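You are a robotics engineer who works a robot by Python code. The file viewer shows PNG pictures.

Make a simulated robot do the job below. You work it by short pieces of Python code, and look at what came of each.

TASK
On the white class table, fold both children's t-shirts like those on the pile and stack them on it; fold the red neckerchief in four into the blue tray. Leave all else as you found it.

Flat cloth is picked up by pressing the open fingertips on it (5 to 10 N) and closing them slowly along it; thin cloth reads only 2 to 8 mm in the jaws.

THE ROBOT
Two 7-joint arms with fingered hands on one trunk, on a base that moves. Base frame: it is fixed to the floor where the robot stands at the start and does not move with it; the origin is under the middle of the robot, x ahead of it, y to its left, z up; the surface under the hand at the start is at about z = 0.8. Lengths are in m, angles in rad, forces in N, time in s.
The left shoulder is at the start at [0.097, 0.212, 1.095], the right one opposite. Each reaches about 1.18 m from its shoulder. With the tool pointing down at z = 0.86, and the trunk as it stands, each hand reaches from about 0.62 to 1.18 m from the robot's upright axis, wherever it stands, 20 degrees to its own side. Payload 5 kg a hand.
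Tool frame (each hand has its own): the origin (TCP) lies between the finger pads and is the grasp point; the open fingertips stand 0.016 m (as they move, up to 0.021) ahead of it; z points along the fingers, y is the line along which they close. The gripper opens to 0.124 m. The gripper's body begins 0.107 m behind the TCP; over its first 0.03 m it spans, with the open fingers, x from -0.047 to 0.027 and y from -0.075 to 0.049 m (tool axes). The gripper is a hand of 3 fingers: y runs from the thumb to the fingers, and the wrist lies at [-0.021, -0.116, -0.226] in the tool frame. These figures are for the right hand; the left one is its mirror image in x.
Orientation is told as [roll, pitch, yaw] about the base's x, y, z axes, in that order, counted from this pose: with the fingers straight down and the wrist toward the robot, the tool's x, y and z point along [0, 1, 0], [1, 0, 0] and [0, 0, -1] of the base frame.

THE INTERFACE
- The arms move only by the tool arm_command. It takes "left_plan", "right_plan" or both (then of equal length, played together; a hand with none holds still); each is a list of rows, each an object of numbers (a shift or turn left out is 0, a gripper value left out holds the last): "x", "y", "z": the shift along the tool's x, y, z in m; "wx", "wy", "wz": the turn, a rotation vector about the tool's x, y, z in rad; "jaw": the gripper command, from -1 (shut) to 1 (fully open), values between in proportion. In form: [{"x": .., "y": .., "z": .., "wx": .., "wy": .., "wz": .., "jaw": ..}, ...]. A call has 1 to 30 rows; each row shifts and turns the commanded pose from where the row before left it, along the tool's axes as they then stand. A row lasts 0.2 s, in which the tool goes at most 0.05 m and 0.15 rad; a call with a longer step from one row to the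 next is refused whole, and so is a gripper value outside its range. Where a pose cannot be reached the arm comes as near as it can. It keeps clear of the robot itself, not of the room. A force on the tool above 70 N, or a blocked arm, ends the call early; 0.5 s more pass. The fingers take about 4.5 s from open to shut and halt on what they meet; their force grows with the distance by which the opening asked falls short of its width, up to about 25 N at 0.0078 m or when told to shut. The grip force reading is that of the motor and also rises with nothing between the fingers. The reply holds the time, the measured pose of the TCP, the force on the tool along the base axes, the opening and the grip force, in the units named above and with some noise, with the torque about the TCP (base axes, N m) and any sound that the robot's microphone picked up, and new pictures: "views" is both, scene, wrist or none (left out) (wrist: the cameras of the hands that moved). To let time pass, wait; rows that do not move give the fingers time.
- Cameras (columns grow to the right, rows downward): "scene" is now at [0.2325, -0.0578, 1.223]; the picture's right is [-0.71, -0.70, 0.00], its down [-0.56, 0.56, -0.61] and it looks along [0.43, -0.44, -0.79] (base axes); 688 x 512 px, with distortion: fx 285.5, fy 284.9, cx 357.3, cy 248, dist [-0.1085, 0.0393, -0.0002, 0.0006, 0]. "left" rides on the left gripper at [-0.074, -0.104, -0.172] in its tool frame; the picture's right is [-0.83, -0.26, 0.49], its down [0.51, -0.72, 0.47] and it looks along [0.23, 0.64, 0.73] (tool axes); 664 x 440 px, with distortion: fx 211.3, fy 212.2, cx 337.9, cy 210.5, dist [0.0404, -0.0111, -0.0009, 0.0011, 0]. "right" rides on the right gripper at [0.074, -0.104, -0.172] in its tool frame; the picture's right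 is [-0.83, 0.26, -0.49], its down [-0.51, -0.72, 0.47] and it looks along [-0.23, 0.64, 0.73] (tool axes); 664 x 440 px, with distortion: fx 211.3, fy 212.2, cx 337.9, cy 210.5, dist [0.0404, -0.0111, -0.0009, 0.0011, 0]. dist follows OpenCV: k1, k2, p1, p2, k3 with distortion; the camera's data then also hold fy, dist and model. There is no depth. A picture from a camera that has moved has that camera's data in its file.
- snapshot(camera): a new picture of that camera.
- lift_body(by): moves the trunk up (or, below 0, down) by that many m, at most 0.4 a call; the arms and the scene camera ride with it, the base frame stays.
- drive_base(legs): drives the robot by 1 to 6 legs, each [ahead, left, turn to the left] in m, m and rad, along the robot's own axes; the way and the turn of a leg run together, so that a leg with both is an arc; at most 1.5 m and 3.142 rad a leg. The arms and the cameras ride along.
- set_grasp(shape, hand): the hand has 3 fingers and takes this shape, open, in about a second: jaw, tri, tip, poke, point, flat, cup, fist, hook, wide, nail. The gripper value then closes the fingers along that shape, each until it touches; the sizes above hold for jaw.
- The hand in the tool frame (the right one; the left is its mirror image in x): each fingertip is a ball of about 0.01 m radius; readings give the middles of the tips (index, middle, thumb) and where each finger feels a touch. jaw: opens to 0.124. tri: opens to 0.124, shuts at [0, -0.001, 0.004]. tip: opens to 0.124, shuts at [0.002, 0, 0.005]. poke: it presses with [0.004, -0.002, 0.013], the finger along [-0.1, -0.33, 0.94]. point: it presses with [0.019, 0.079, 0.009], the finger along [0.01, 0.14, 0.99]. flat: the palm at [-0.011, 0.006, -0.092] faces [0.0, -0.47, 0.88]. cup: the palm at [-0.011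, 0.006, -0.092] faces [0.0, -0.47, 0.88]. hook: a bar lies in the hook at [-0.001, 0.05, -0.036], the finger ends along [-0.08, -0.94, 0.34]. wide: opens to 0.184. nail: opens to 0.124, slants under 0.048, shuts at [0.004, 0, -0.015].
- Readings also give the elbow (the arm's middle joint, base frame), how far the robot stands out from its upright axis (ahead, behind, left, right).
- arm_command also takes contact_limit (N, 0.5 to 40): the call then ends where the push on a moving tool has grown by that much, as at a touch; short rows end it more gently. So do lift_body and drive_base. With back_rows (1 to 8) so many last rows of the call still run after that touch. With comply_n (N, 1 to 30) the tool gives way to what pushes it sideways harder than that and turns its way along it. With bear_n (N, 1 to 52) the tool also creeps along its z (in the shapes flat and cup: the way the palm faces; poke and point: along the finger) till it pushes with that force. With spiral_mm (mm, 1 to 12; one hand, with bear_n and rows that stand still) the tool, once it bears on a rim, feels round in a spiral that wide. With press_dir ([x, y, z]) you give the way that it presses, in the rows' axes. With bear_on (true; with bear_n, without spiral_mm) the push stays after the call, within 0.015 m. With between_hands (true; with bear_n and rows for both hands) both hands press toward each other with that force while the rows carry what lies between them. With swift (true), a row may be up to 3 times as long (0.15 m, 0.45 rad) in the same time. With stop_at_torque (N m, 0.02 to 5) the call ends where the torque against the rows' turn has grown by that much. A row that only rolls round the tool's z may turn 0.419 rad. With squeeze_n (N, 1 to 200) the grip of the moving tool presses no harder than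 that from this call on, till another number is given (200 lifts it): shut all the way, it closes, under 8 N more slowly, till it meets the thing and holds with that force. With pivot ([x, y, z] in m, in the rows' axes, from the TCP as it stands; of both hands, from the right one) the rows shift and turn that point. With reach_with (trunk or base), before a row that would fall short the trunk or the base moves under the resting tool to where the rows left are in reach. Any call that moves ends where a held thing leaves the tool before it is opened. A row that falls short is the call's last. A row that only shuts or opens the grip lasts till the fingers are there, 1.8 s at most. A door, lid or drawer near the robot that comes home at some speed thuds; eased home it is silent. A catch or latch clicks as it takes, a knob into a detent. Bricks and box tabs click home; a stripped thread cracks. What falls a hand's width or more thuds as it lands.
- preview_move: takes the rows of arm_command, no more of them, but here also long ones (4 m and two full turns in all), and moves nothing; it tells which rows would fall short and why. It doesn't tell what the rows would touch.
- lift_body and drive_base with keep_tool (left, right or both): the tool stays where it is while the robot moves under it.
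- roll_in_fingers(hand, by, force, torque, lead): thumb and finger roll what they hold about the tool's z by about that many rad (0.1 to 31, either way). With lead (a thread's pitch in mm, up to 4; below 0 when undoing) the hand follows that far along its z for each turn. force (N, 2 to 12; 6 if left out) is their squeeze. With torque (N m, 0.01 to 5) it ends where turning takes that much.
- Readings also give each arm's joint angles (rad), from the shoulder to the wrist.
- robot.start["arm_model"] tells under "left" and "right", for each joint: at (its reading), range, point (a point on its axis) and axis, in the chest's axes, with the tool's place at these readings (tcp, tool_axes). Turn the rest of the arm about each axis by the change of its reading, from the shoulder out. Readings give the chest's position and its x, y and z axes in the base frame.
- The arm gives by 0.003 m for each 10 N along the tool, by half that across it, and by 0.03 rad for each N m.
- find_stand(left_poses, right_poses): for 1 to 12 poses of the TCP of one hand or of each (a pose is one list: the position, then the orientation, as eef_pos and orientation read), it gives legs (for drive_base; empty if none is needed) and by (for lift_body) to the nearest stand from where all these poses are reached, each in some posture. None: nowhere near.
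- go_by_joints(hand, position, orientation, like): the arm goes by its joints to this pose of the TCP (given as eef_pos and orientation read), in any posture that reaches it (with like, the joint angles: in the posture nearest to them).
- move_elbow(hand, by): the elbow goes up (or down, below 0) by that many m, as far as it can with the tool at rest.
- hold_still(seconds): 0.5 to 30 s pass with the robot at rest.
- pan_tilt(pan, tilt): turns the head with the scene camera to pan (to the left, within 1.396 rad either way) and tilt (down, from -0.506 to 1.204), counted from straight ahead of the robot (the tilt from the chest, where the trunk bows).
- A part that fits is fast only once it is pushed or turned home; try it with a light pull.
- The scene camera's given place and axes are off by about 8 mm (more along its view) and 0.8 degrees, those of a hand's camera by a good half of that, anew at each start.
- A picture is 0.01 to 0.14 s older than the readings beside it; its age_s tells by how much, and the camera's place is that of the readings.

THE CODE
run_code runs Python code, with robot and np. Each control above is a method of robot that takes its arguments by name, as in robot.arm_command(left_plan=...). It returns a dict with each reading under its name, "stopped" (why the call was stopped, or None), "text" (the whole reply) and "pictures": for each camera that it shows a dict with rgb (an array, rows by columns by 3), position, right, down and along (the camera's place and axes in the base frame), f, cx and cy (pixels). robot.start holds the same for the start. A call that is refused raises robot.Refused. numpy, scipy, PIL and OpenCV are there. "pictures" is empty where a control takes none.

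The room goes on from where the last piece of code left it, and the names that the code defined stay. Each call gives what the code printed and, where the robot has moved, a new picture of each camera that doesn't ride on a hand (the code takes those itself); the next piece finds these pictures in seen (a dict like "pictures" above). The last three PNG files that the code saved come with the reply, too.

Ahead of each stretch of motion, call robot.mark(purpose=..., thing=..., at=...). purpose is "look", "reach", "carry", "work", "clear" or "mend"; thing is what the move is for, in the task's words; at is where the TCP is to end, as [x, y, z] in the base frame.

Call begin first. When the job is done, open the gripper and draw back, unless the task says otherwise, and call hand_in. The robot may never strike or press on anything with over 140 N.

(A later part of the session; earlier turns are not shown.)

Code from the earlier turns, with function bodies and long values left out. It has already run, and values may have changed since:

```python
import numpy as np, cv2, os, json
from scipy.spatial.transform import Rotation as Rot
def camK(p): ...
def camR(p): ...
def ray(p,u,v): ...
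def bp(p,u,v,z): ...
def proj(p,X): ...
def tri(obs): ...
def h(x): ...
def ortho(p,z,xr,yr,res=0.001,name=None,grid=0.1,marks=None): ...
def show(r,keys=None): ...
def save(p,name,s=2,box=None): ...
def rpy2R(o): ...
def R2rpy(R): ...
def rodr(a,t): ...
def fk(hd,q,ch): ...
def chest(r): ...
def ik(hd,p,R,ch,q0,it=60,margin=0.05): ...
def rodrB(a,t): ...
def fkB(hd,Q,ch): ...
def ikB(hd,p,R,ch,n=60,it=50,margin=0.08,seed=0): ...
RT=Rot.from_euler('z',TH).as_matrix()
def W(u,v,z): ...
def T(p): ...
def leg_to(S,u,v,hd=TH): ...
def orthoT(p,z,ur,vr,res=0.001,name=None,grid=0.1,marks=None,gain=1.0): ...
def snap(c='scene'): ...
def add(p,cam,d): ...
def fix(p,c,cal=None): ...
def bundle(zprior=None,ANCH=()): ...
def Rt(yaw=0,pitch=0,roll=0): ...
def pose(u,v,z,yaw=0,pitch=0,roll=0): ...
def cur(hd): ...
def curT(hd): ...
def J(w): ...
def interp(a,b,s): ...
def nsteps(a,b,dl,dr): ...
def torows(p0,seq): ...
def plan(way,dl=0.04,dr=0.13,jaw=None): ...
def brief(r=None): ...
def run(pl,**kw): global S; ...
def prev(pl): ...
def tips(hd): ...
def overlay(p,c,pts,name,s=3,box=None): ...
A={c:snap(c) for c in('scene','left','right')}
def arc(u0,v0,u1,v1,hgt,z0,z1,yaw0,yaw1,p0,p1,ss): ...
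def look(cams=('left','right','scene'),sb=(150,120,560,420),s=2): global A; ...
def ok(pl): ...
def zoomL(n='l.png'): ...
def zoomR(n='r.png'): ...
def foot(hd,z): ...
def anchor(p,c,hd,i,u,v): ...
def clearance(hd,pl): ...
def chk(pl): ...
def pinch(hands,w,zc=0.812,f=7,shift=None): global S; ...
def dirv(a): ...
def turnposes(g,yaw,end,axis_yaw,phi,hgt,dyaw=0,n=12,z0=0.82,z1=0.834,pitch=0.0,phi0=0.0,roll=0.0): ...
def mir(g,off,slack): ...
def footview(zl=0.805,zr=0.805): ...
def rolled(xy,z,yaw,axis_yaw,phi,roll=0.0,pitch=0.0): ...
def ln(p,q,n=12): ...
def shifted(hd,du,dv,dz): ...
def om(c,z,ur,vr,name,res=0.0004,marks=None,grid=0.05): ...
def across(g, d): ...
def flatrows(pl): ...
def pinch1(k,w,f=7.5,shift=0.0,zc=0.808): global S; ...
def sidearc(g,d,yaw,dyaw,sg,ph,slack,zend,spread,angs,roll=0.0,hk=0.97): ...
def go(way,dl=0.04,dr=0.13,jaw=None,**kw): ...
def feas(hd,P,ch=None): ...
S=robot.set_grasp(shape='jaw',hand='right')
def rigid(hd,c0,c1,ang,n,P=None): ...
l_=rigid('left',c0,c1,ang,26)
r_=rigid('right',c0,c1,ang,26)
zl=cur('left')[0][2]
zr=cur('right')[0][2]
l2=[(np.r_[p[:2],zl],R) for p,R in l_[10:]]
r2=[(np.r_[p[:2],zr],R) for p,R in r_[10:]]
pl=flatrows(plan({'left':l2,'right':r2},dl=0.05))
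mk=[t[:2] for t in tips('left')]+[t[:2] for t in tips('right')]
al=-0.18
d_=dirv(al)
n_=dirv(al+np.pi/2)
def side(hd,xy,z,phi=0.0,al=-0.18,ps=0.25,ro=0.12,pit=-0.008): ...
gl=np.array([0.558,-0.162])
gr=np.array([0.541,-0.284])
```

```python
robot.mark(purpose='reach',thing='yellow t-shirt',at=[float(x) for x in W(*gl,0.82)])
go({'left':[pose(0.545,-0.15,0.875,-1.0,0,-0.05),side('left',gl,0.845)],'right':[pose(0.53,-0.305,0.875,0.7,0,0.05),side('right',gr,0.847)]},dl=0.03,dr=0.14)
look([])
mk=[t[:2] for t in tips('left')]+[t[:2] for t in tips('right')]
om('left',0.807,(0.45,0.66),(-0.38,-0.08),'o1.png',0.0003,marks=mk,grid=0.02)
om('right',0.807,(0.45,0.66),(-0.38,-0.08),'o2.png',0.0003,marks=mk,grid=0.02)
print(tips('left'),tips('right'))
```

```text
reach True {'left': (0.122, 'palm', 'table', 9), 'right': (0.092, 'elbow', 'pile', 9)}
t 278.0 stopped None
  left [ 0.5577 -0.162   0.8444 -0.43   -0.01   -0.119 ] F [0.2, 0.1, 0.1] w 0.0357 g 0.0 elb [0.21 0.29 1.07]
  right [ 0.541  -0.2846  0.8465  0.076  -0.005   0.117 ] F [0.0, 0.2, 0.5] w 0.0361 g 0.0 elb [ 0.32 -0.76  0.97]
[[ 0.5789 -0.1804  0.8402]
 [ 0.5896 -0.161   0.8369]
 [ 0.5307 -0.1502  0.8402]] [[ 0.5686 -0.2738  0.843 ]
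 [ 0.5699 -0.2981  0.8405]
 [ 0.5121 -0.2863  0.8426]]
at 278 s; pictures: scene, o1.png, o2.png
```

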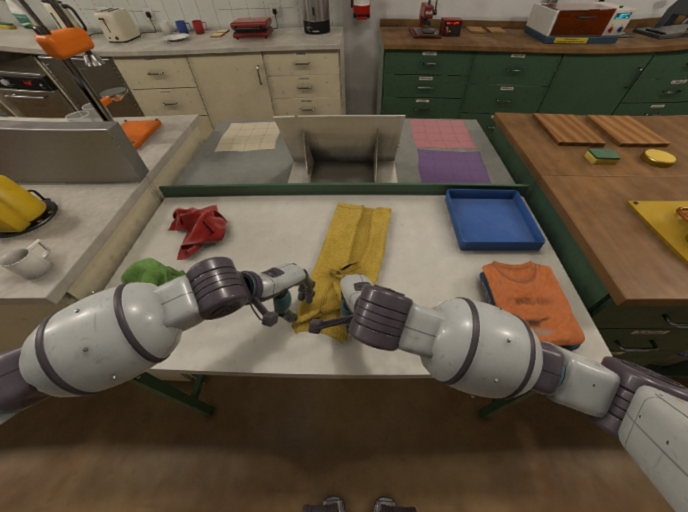

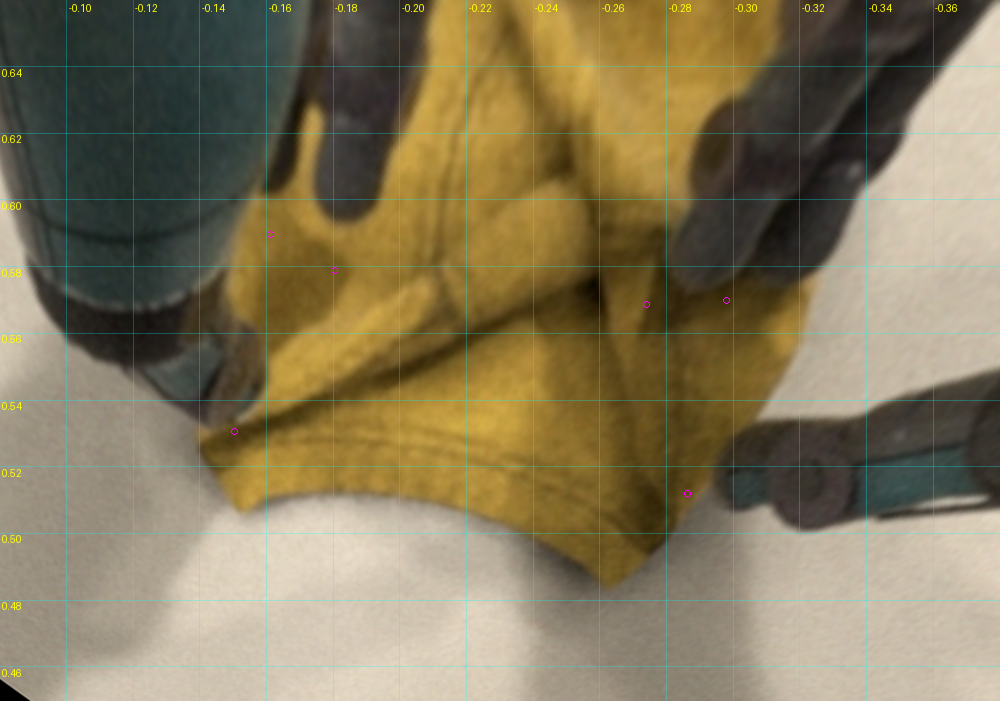

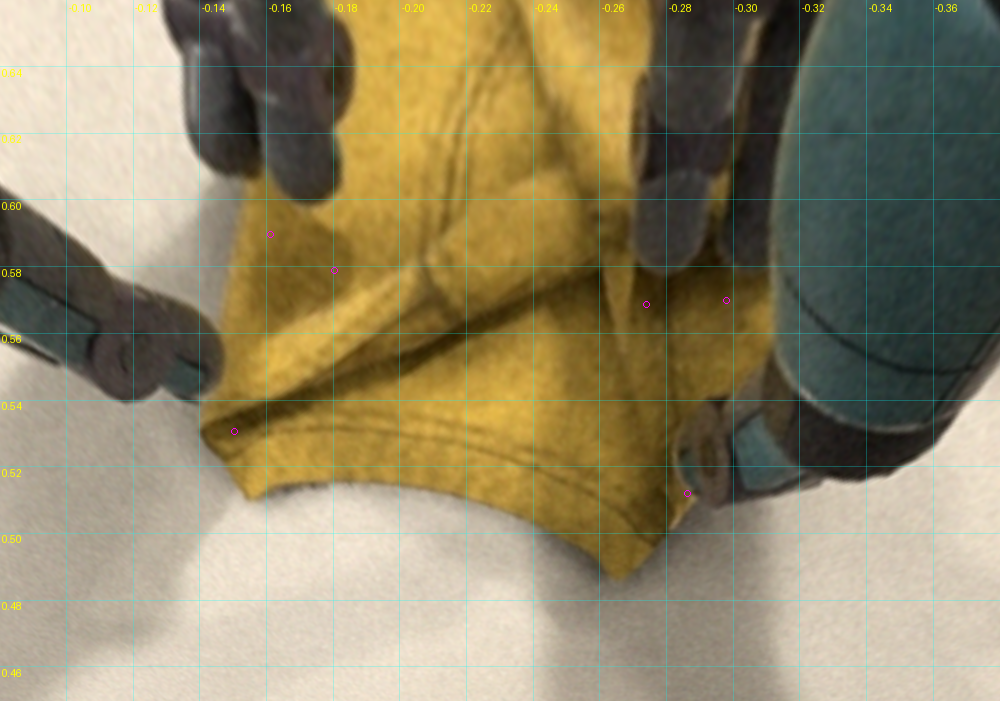

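```python
gl=np.array([0.552,-0.166]); gr=np.array([0.538,-0.276])
go({'left':[side('left',gl,0.832)],'right':[side('right',gr,0.835)]},dl=0.01)
pinch(['left','right'],0.036,zc=0.812,f=7.5,shift={'left':0.016,'right':0.016})
robot.mark(purpose='work',thing='yellow t-shirt',at=[float(x) for x in W(0.82,-0.22,0.845)])
gl2=curT('left')[:2]; gr2=curT('right')[:2]
go({'left':[side('left',gl2,0.87,0.05)],'right':[side('right',gr2,0.873,0.05)]},dl=0.012)
look(['left','right'])
```

```text
reach True {'left': (0.109, 'palm', 'table', 1), 'right': (0.091, 'elbow', 'pile', 1)}
t 279.6 stopped None
  left [ 0.5519 -0.1668  0.833  -0.43   -0.01   -0.119 ] F [0.6, -0.1, -0.4] w 0.0357 g 0.0 elb [0.21 0.29 1.06]
  right [ 0.5379 -0.2759  0.8354  0.068  -0.014   0.115 ] F [-0.1, 0.2, 0.3] w 0.0361 g 0.1 elb [ 0.32 -0.75  0.96]
t 281.4 stopped stopped in row 6 (left hand): the force on the tool changed by as much as was asked; the commanded pose now lies on the row's line, as far along as the tool got
  left [ 0.5526 -0.1666  0.8199 -0.43   -0.012  -0.119 ] F [0.4, -0.3, 1.3] w 0.0357 g 0.0 elb [0.21 0.29 1.06]
  right [ 0.538  -0.2758  0.8214  0.068  -0.015   0.115 ] F [-0.2, 0.3, 2.3] w 0.0361 g 0.0 elb [ 0.31 -0.75  0.96]
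t 284.7 stopped None
  left [ 0.5657 -0.1745  0.818  -0.43   -0.012  -0.12  ] F [-1.6, -0.3, 5.7] w 0.0 g 24.6 elb [0.22 0.28 1.05]
  right [ 0.5538 -0.2738  0.8201  0.067  -0.016   0.117 ] F [-0.4, 0.5, 4.7] w 0.0 g 25.5 elb [ 0.32 -0.75  0.96]
reach True {'left': (0.105, 'palm', 'table', 0), 'right': (0.079, 'elbow', 'pile', 4)}
t 286.2 stopped None
  left [ 0.5668 -0.1732  0.8663 -0.43    0.045  -0.129 ] F [0.1, -0.3, -0.7] w 0.0 g 25.2 elb [0.24 0.28 1.06]
  right [ 0.5534 -0.2745  0.8699  0.066   0.043   0.133 ] F [0.1, 0.3, 0.0] w 0.0 g 24.8 elb [ 0.34 -0.74  0.97]
at 286 s; pictures: scene, l.png, r.png
```

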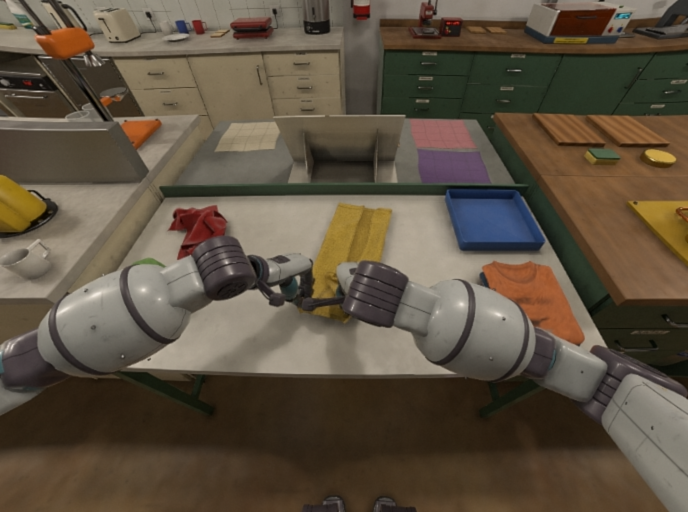

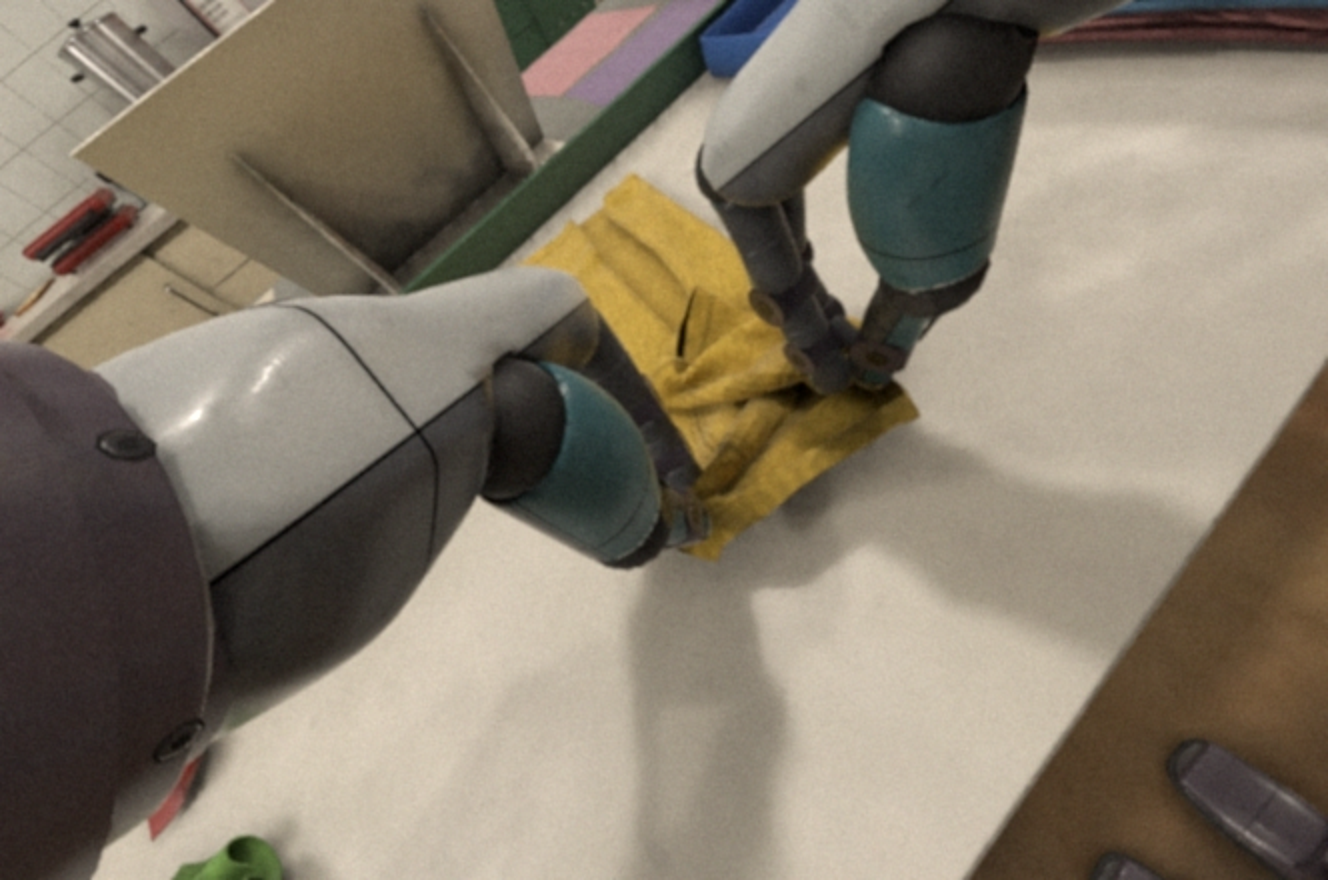

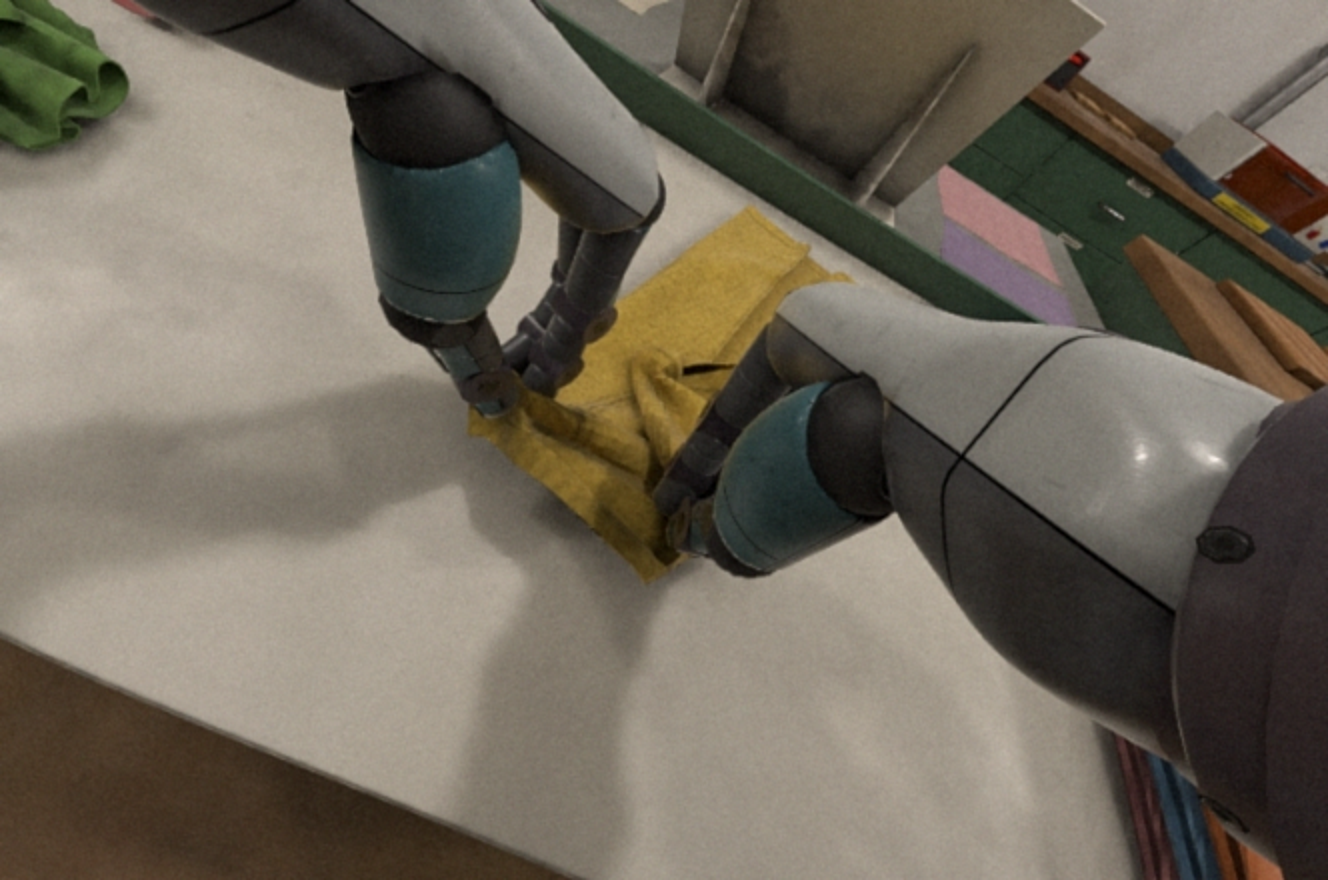

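```python
def both(ds,z,phi,dn=0.0): return side('left',gl2+ds*d_+dn*n_,z,phi), side('right',gr2+ds*d_+dn*n_,z+0.003,phi)
P=[both(0.005,0.91,0.15),both(0.03,0.96,0.3),both(0.08,0.985,0.45)]
go({'left':[p[0] for p in P],'right':[p[1] for p in P]},dl=0.022)
look(['left','right'])
om('scene',0.808,(0.42,1.02),(-0.55,0.0),'o.png',0.0006)
```

```text
reach True {'left': (0.166, 'palm', 'table', 0), 'right': (0.072, 'elbow', 'pile', 2)}
t 288.6 stopped None
  left [ 0.6443 -0.1889  0.9862 -0.456   0.423  -0.241 ] F [0.4, -0.5, -0.6] w 0.0 g 24.4 elb [0.39 0.21 1.09]
  right [ 0.6334 -0.2873  0.9878  0.103   0.433   0.245 ] F [0.0, 0.3, 0.1] w 0.0 g 25.1 elb [ 0.43 -0.72  1.04]
at 289 s; pictures: scene, l.png, r.png, o.png
```

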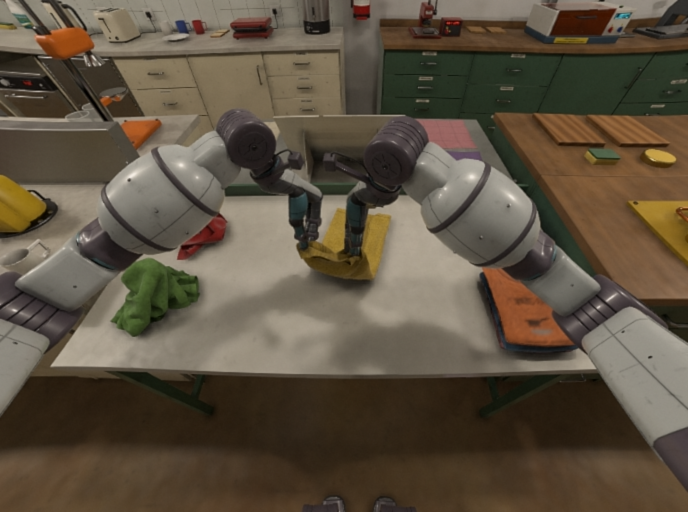

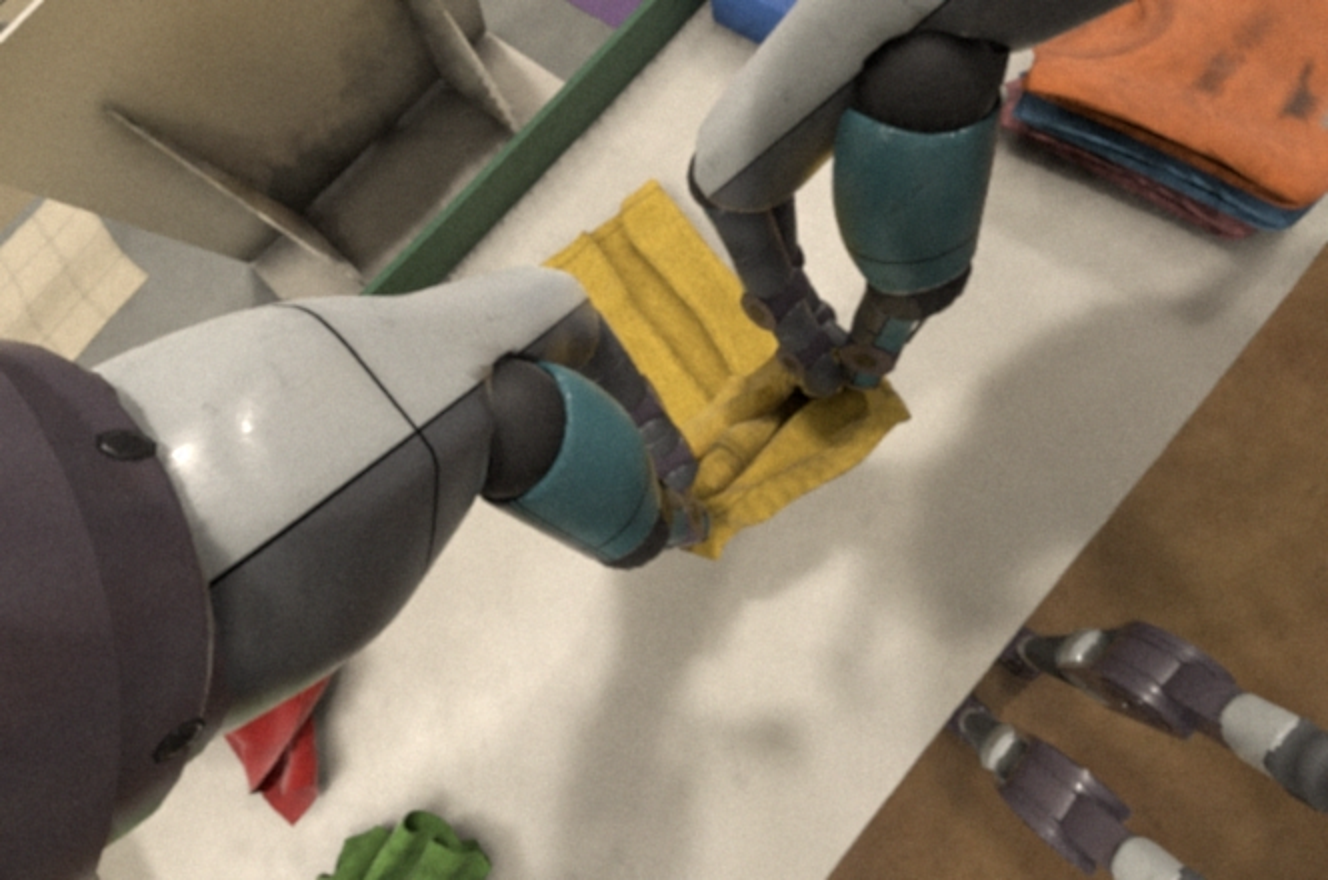

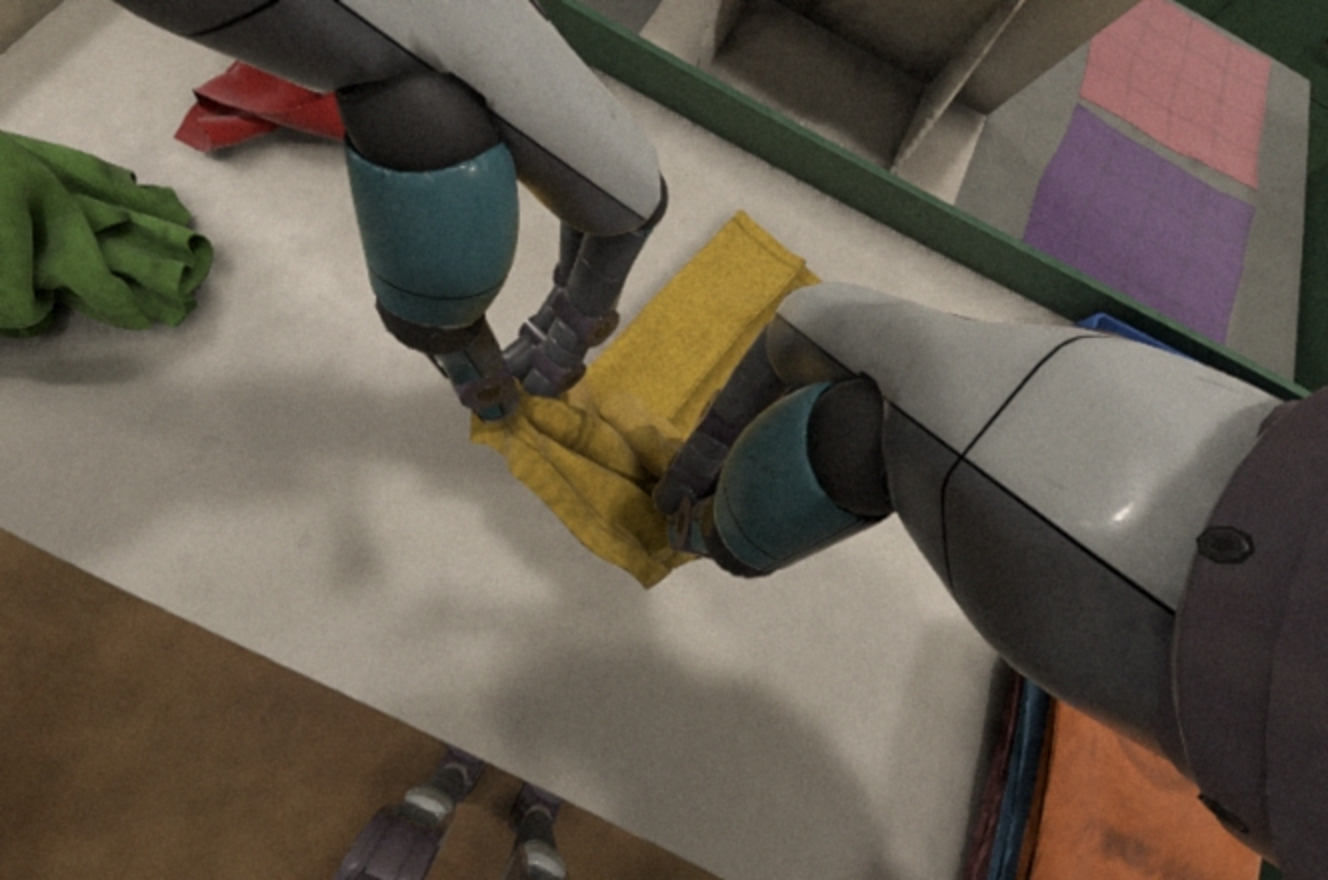

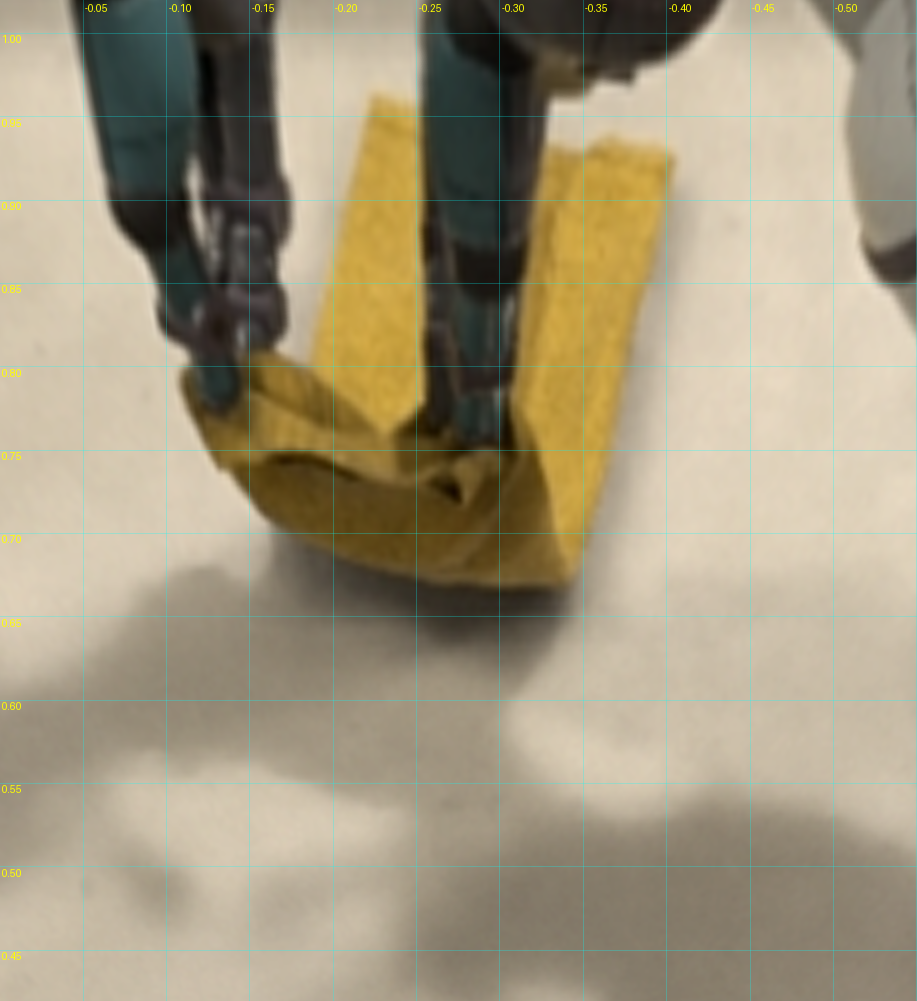

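```python
al=-0.235; d_=dirv(al); n_=dirv(al+np.pi/2); Fm=np.array([0.709,-0.258])+0.012*n_
def both(ds,h,phi): return side('left',Fm+(ds+0.002)*d_+0.0505*n_,0.815+h,phi,al), side('right',Fm+(ds-0.002)*d_-0.0505*n_,0.818+h,phi,al)
P=[both(0,0.168,0.55),both(0.06,0.15,0.65),both(0.11,0.11,0.72),both(0.14,0.07,0.75)]
go({'left':[p[0] for p in P],'right':[p[1] for p in P]},dl=0.035)
look(['left','right'])
om('scene',0.815,(0.62,1.02),(-0.48,-0.08),'o.png',0.0004)
```

```text
reach True {'left': (0.104, 'palm', 'rail', 8), 'right': (0.108, 'elbow', 'pile', 0)}
t 294.8 stopped None
  left [ 0.8612 -0.2306  0.8842 -0.578   0.721  -0.353 ] F [0.1, -0.2, -0.5] w 0.0 g 25.2 elb [ 0.54 -0.04  1.15]
  right [ 0.8337 -0.3287  0.8885  0.096   0.712   0.34  ] F [0.0, 0.4, 0.0] w 0.0 g 25.2 elb [ 0.5  -0.62  1.08]
at 295 s; pictures: scene, l.png, r.png, o.png
```

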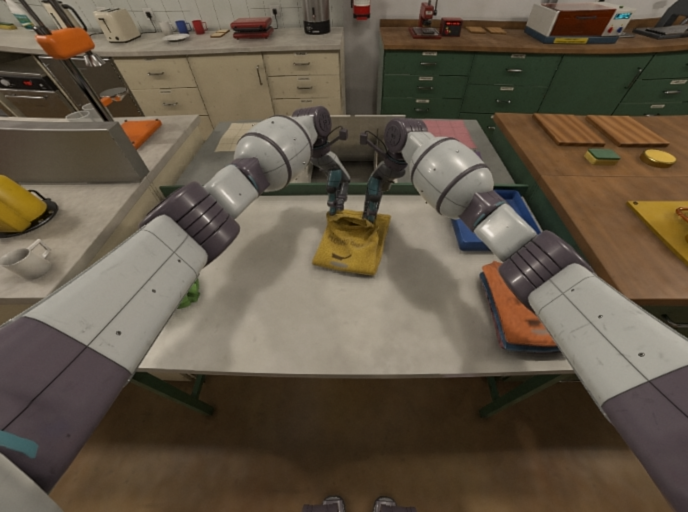

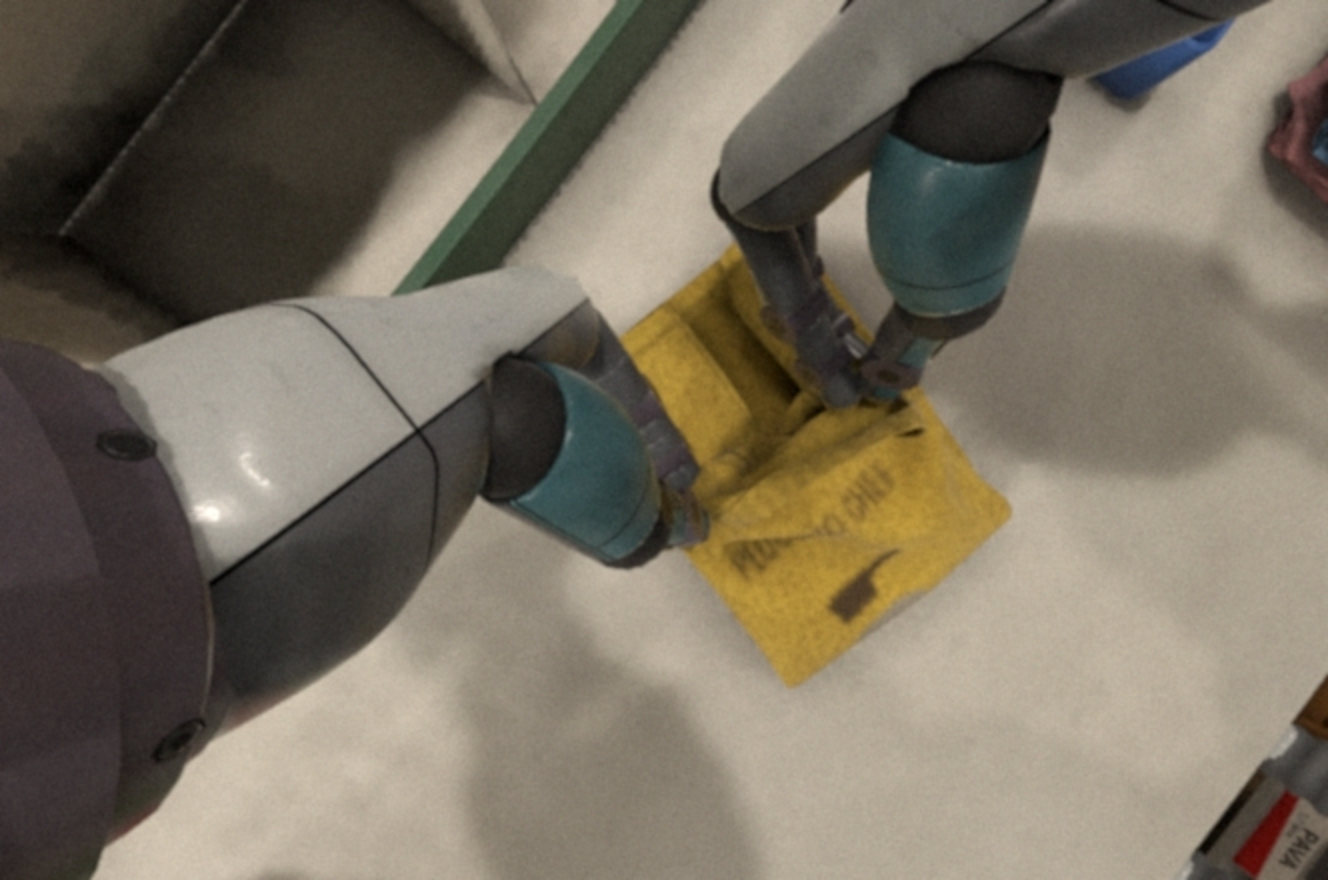

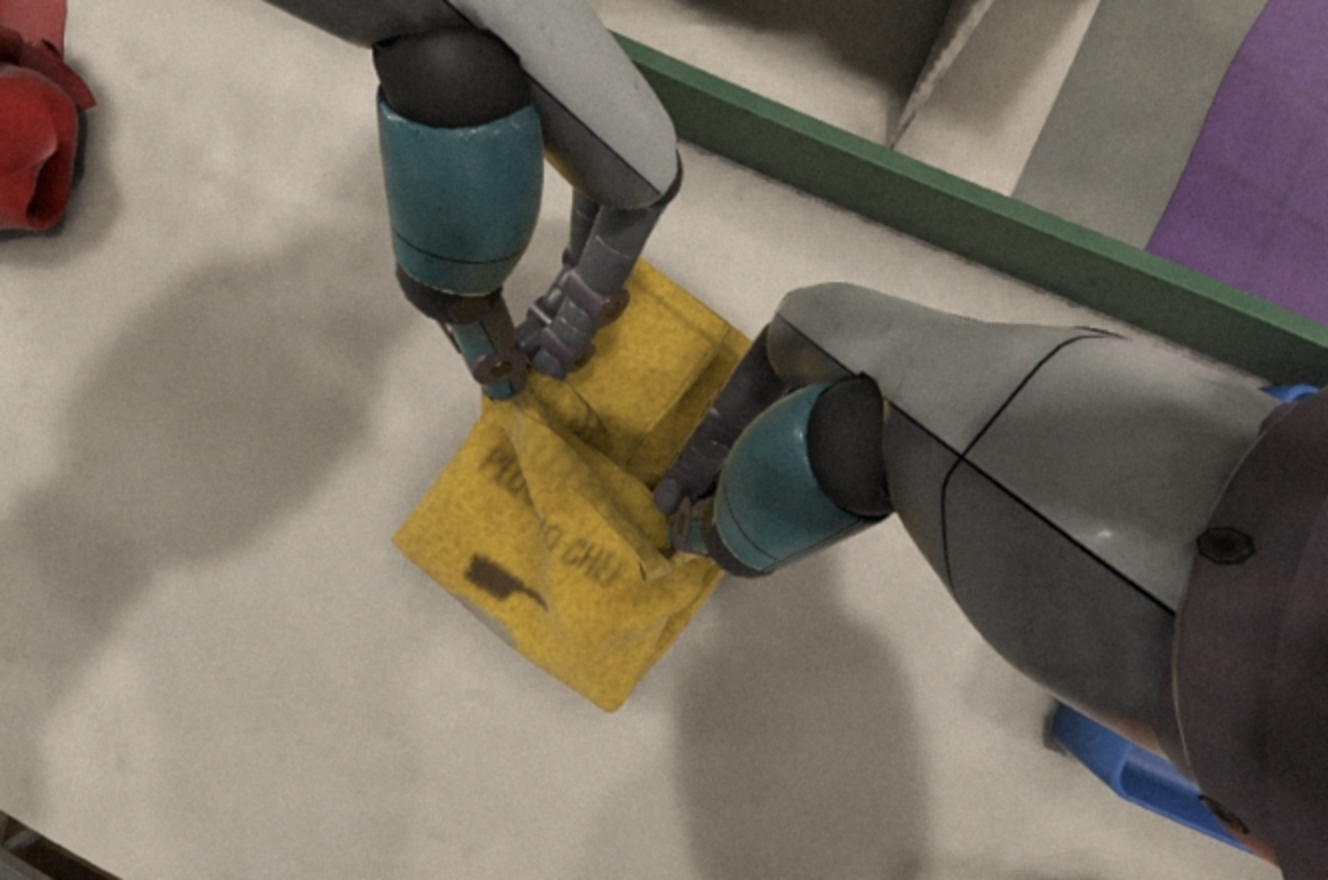

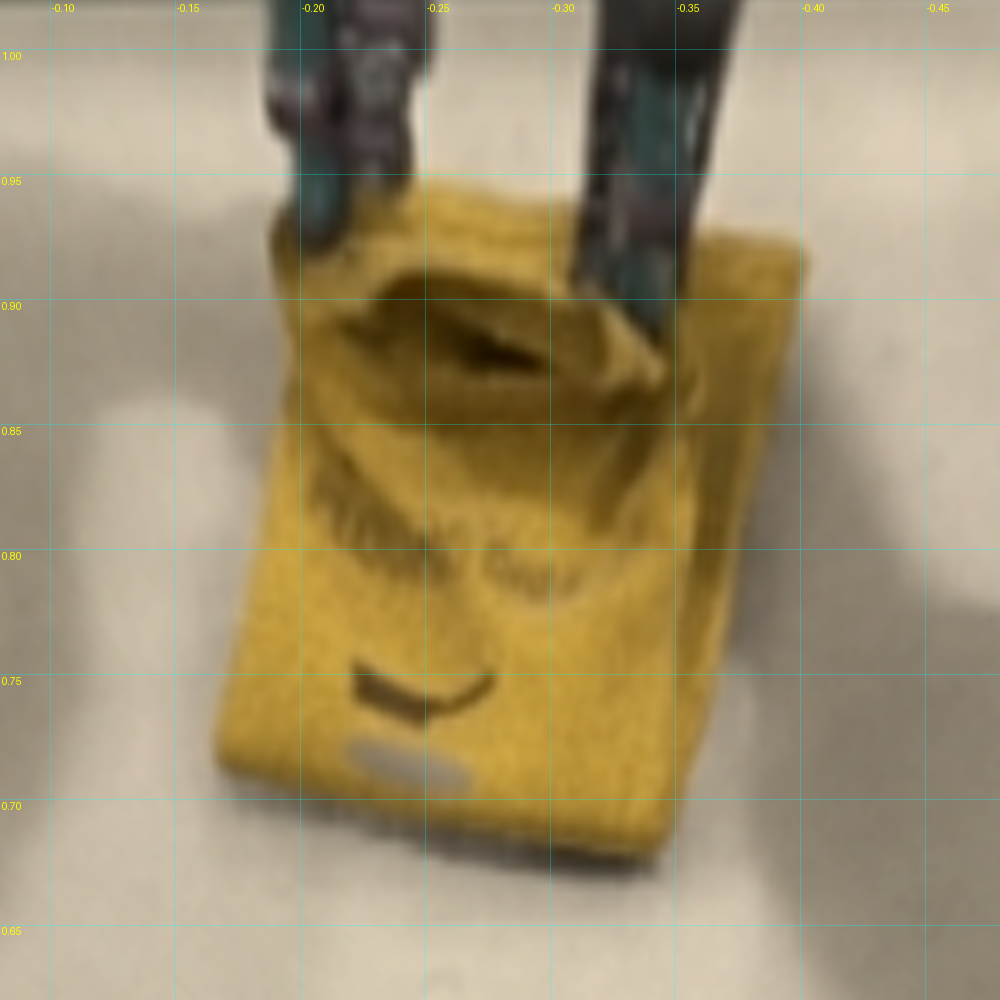

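```python
Fm=Fm-0.004*n_
P=[both(0.153,0.052,0.85),both(0.16,0.038,0.92)]
try:
    go({'left':[p[0] for p in P],'right':[p[1] for p in P]},dl=0.015)
except RuntimeError:
    P=[both(0.153,0.052,0.78),both(0.16,0.036,0.8)]
    go({'left':[p[0] for p in P],'right':[p[1] for p in P]},dl=0.015)
S=robot.arm_command(left_plan=[{'jaw':J(0.03)}]*2,right_plan=[{'jaw':J(0.03)}]*2); brief()
look(['left','right'])
om('scene',0.82,(0.62,1.02),(-0.48,-0.08),'o.png',0.0004)
```

```text
left hand would fall short: row 3, 4 (row 3: the arm is stretched; short by 0.008 m and 0.035 rad; the last pose is in reach with the trunk moved by -0.05 m; with reach_with the robot looks for a place from which the rows are in reach)
left fingertips at the last pose, as now bent (base frame): [[0.697, -0.59, 0.843], [0.711, -0.576, 0.84], [0.696, -0.575, 0.858]]
right fingertips at the last pose, as now bent (base frame): [[0.64, -0.655, 0.85], [0.631, -0.672, 0.841], [0.627, -0.665, 0.858]]
reach False {'left': (0.047, 'palm', 'rail', 3), 'right': (0.073, 'palm', 'rail', 3)}
left hand would fall short: row 4 (row 4: the arm is stretched; short by 0.003 m and 0.0 rad; the last pose is in reach with the trunk moved by -0.05 m; with reach_with the robot looks for a place from which the rows are in reach)
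left fingertips at the last pose, as now bent (base frame): [[0.698, -0.59, 0.841], [0.712, -0.577, 0.839], [0.695, -0.575, 0.855]]
right fingertips at the last pose, as now bent (base frame): [[0.64, -0.655, 0.848], [0.632, -0.673, 0.839], [0.626, -0.665, 0.855]]
reach False {'left': (0.06, 'palm', 'rail', 3), 'right': (0.087, 'palm', 'rail', 3)}
Traceback (most recent call last):
  File "code95", line 7, in <module>
    go({'left':[p[0] for p in P],'right':[p[1] for p in P]},dl=0.015)
    ~~^^^^^^^^^^^^^^^^^^^^^^^^^^^^^^^^^^^^^^^^^^^^^^^^^^^^^^^^^^^^^^^
  File "code72", line 4, in go
    if not chk(pl): raise RuntimeError('check failed, nothing moved')
                    ^^^^^^^^^^^^^^^^^^^^^^^^^^^^^^^^^^^^^^^^^^^^^^^^^
RuntimeError: check failed, nothing moved
at 295 s; pictures: scene
```

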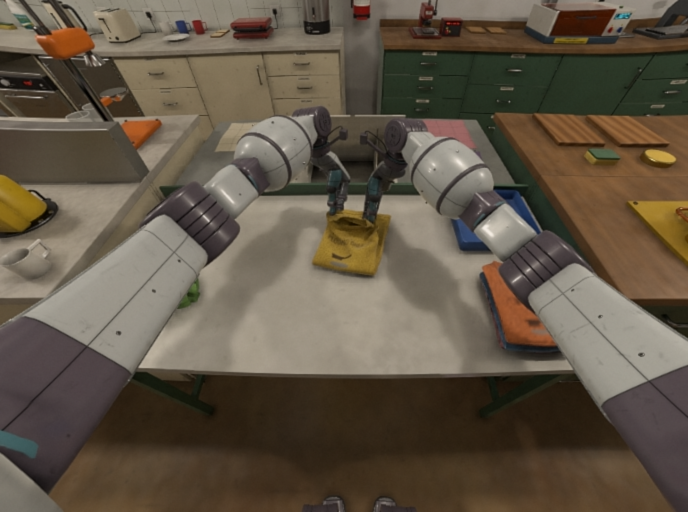

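```python
Pl=[both(0.152,0.052,0.74)[0],both(0.158,0.036,0.72)[0]]; Pr=[both(0.153,0.052,0.85)[1],both(0.16,0.038,0.92)[1]]
go({'left':Pl,'right':Pr},dl=0.015)
S=robot.arm_command(left_plan=[{'jaw':J(0.03)}]*2,right_plan=[{'jaw':J(0.03)}]*2); brief()
look(['left','right'])
om('scene',0.82,(0.62,1.02),(-0.48,-0.08),'o.png',0.0004)
```

```text
reach True {'left': (0.071, 'palm', 'rail', 3), 'right': (0.073, 'palm', 'rail', 3)}
t 296.4 stopped None
  left [ 0.8785 -0.238   0.85   -0.553   0.681  -0.325 ] F [0.7, 0.0, -0.3] w 0.0 g 25.3 elb [ 0.54 -0.07  1.15]
  right [ 0.8541 -0.3359  0.8562  0.166   0.874   0.438 ] F [-0.3, 0.3, 0.1] w 0.0 g 25.1 elb [ 0.52 -0.56  1.11]
t 297.6 stopped None
  left [ 0.8783 -0.2379  0.8504 -0.553   0.681  -0.323 ] F [0.3, 0.0, -0.2] w 0.0312 g 0.0 elb [ 0.54 -0.07  1.15]
  right [ 0.8538 -0.3362  0.8563  0.162   0.873   0.435 ] F [-0.2, 0.2, 0.4] w 0.0315 g 0.1 elb [ 0.52 -0.56  1.11]
at 298 s; pictures: scene, l.png, r.png, o.png
```

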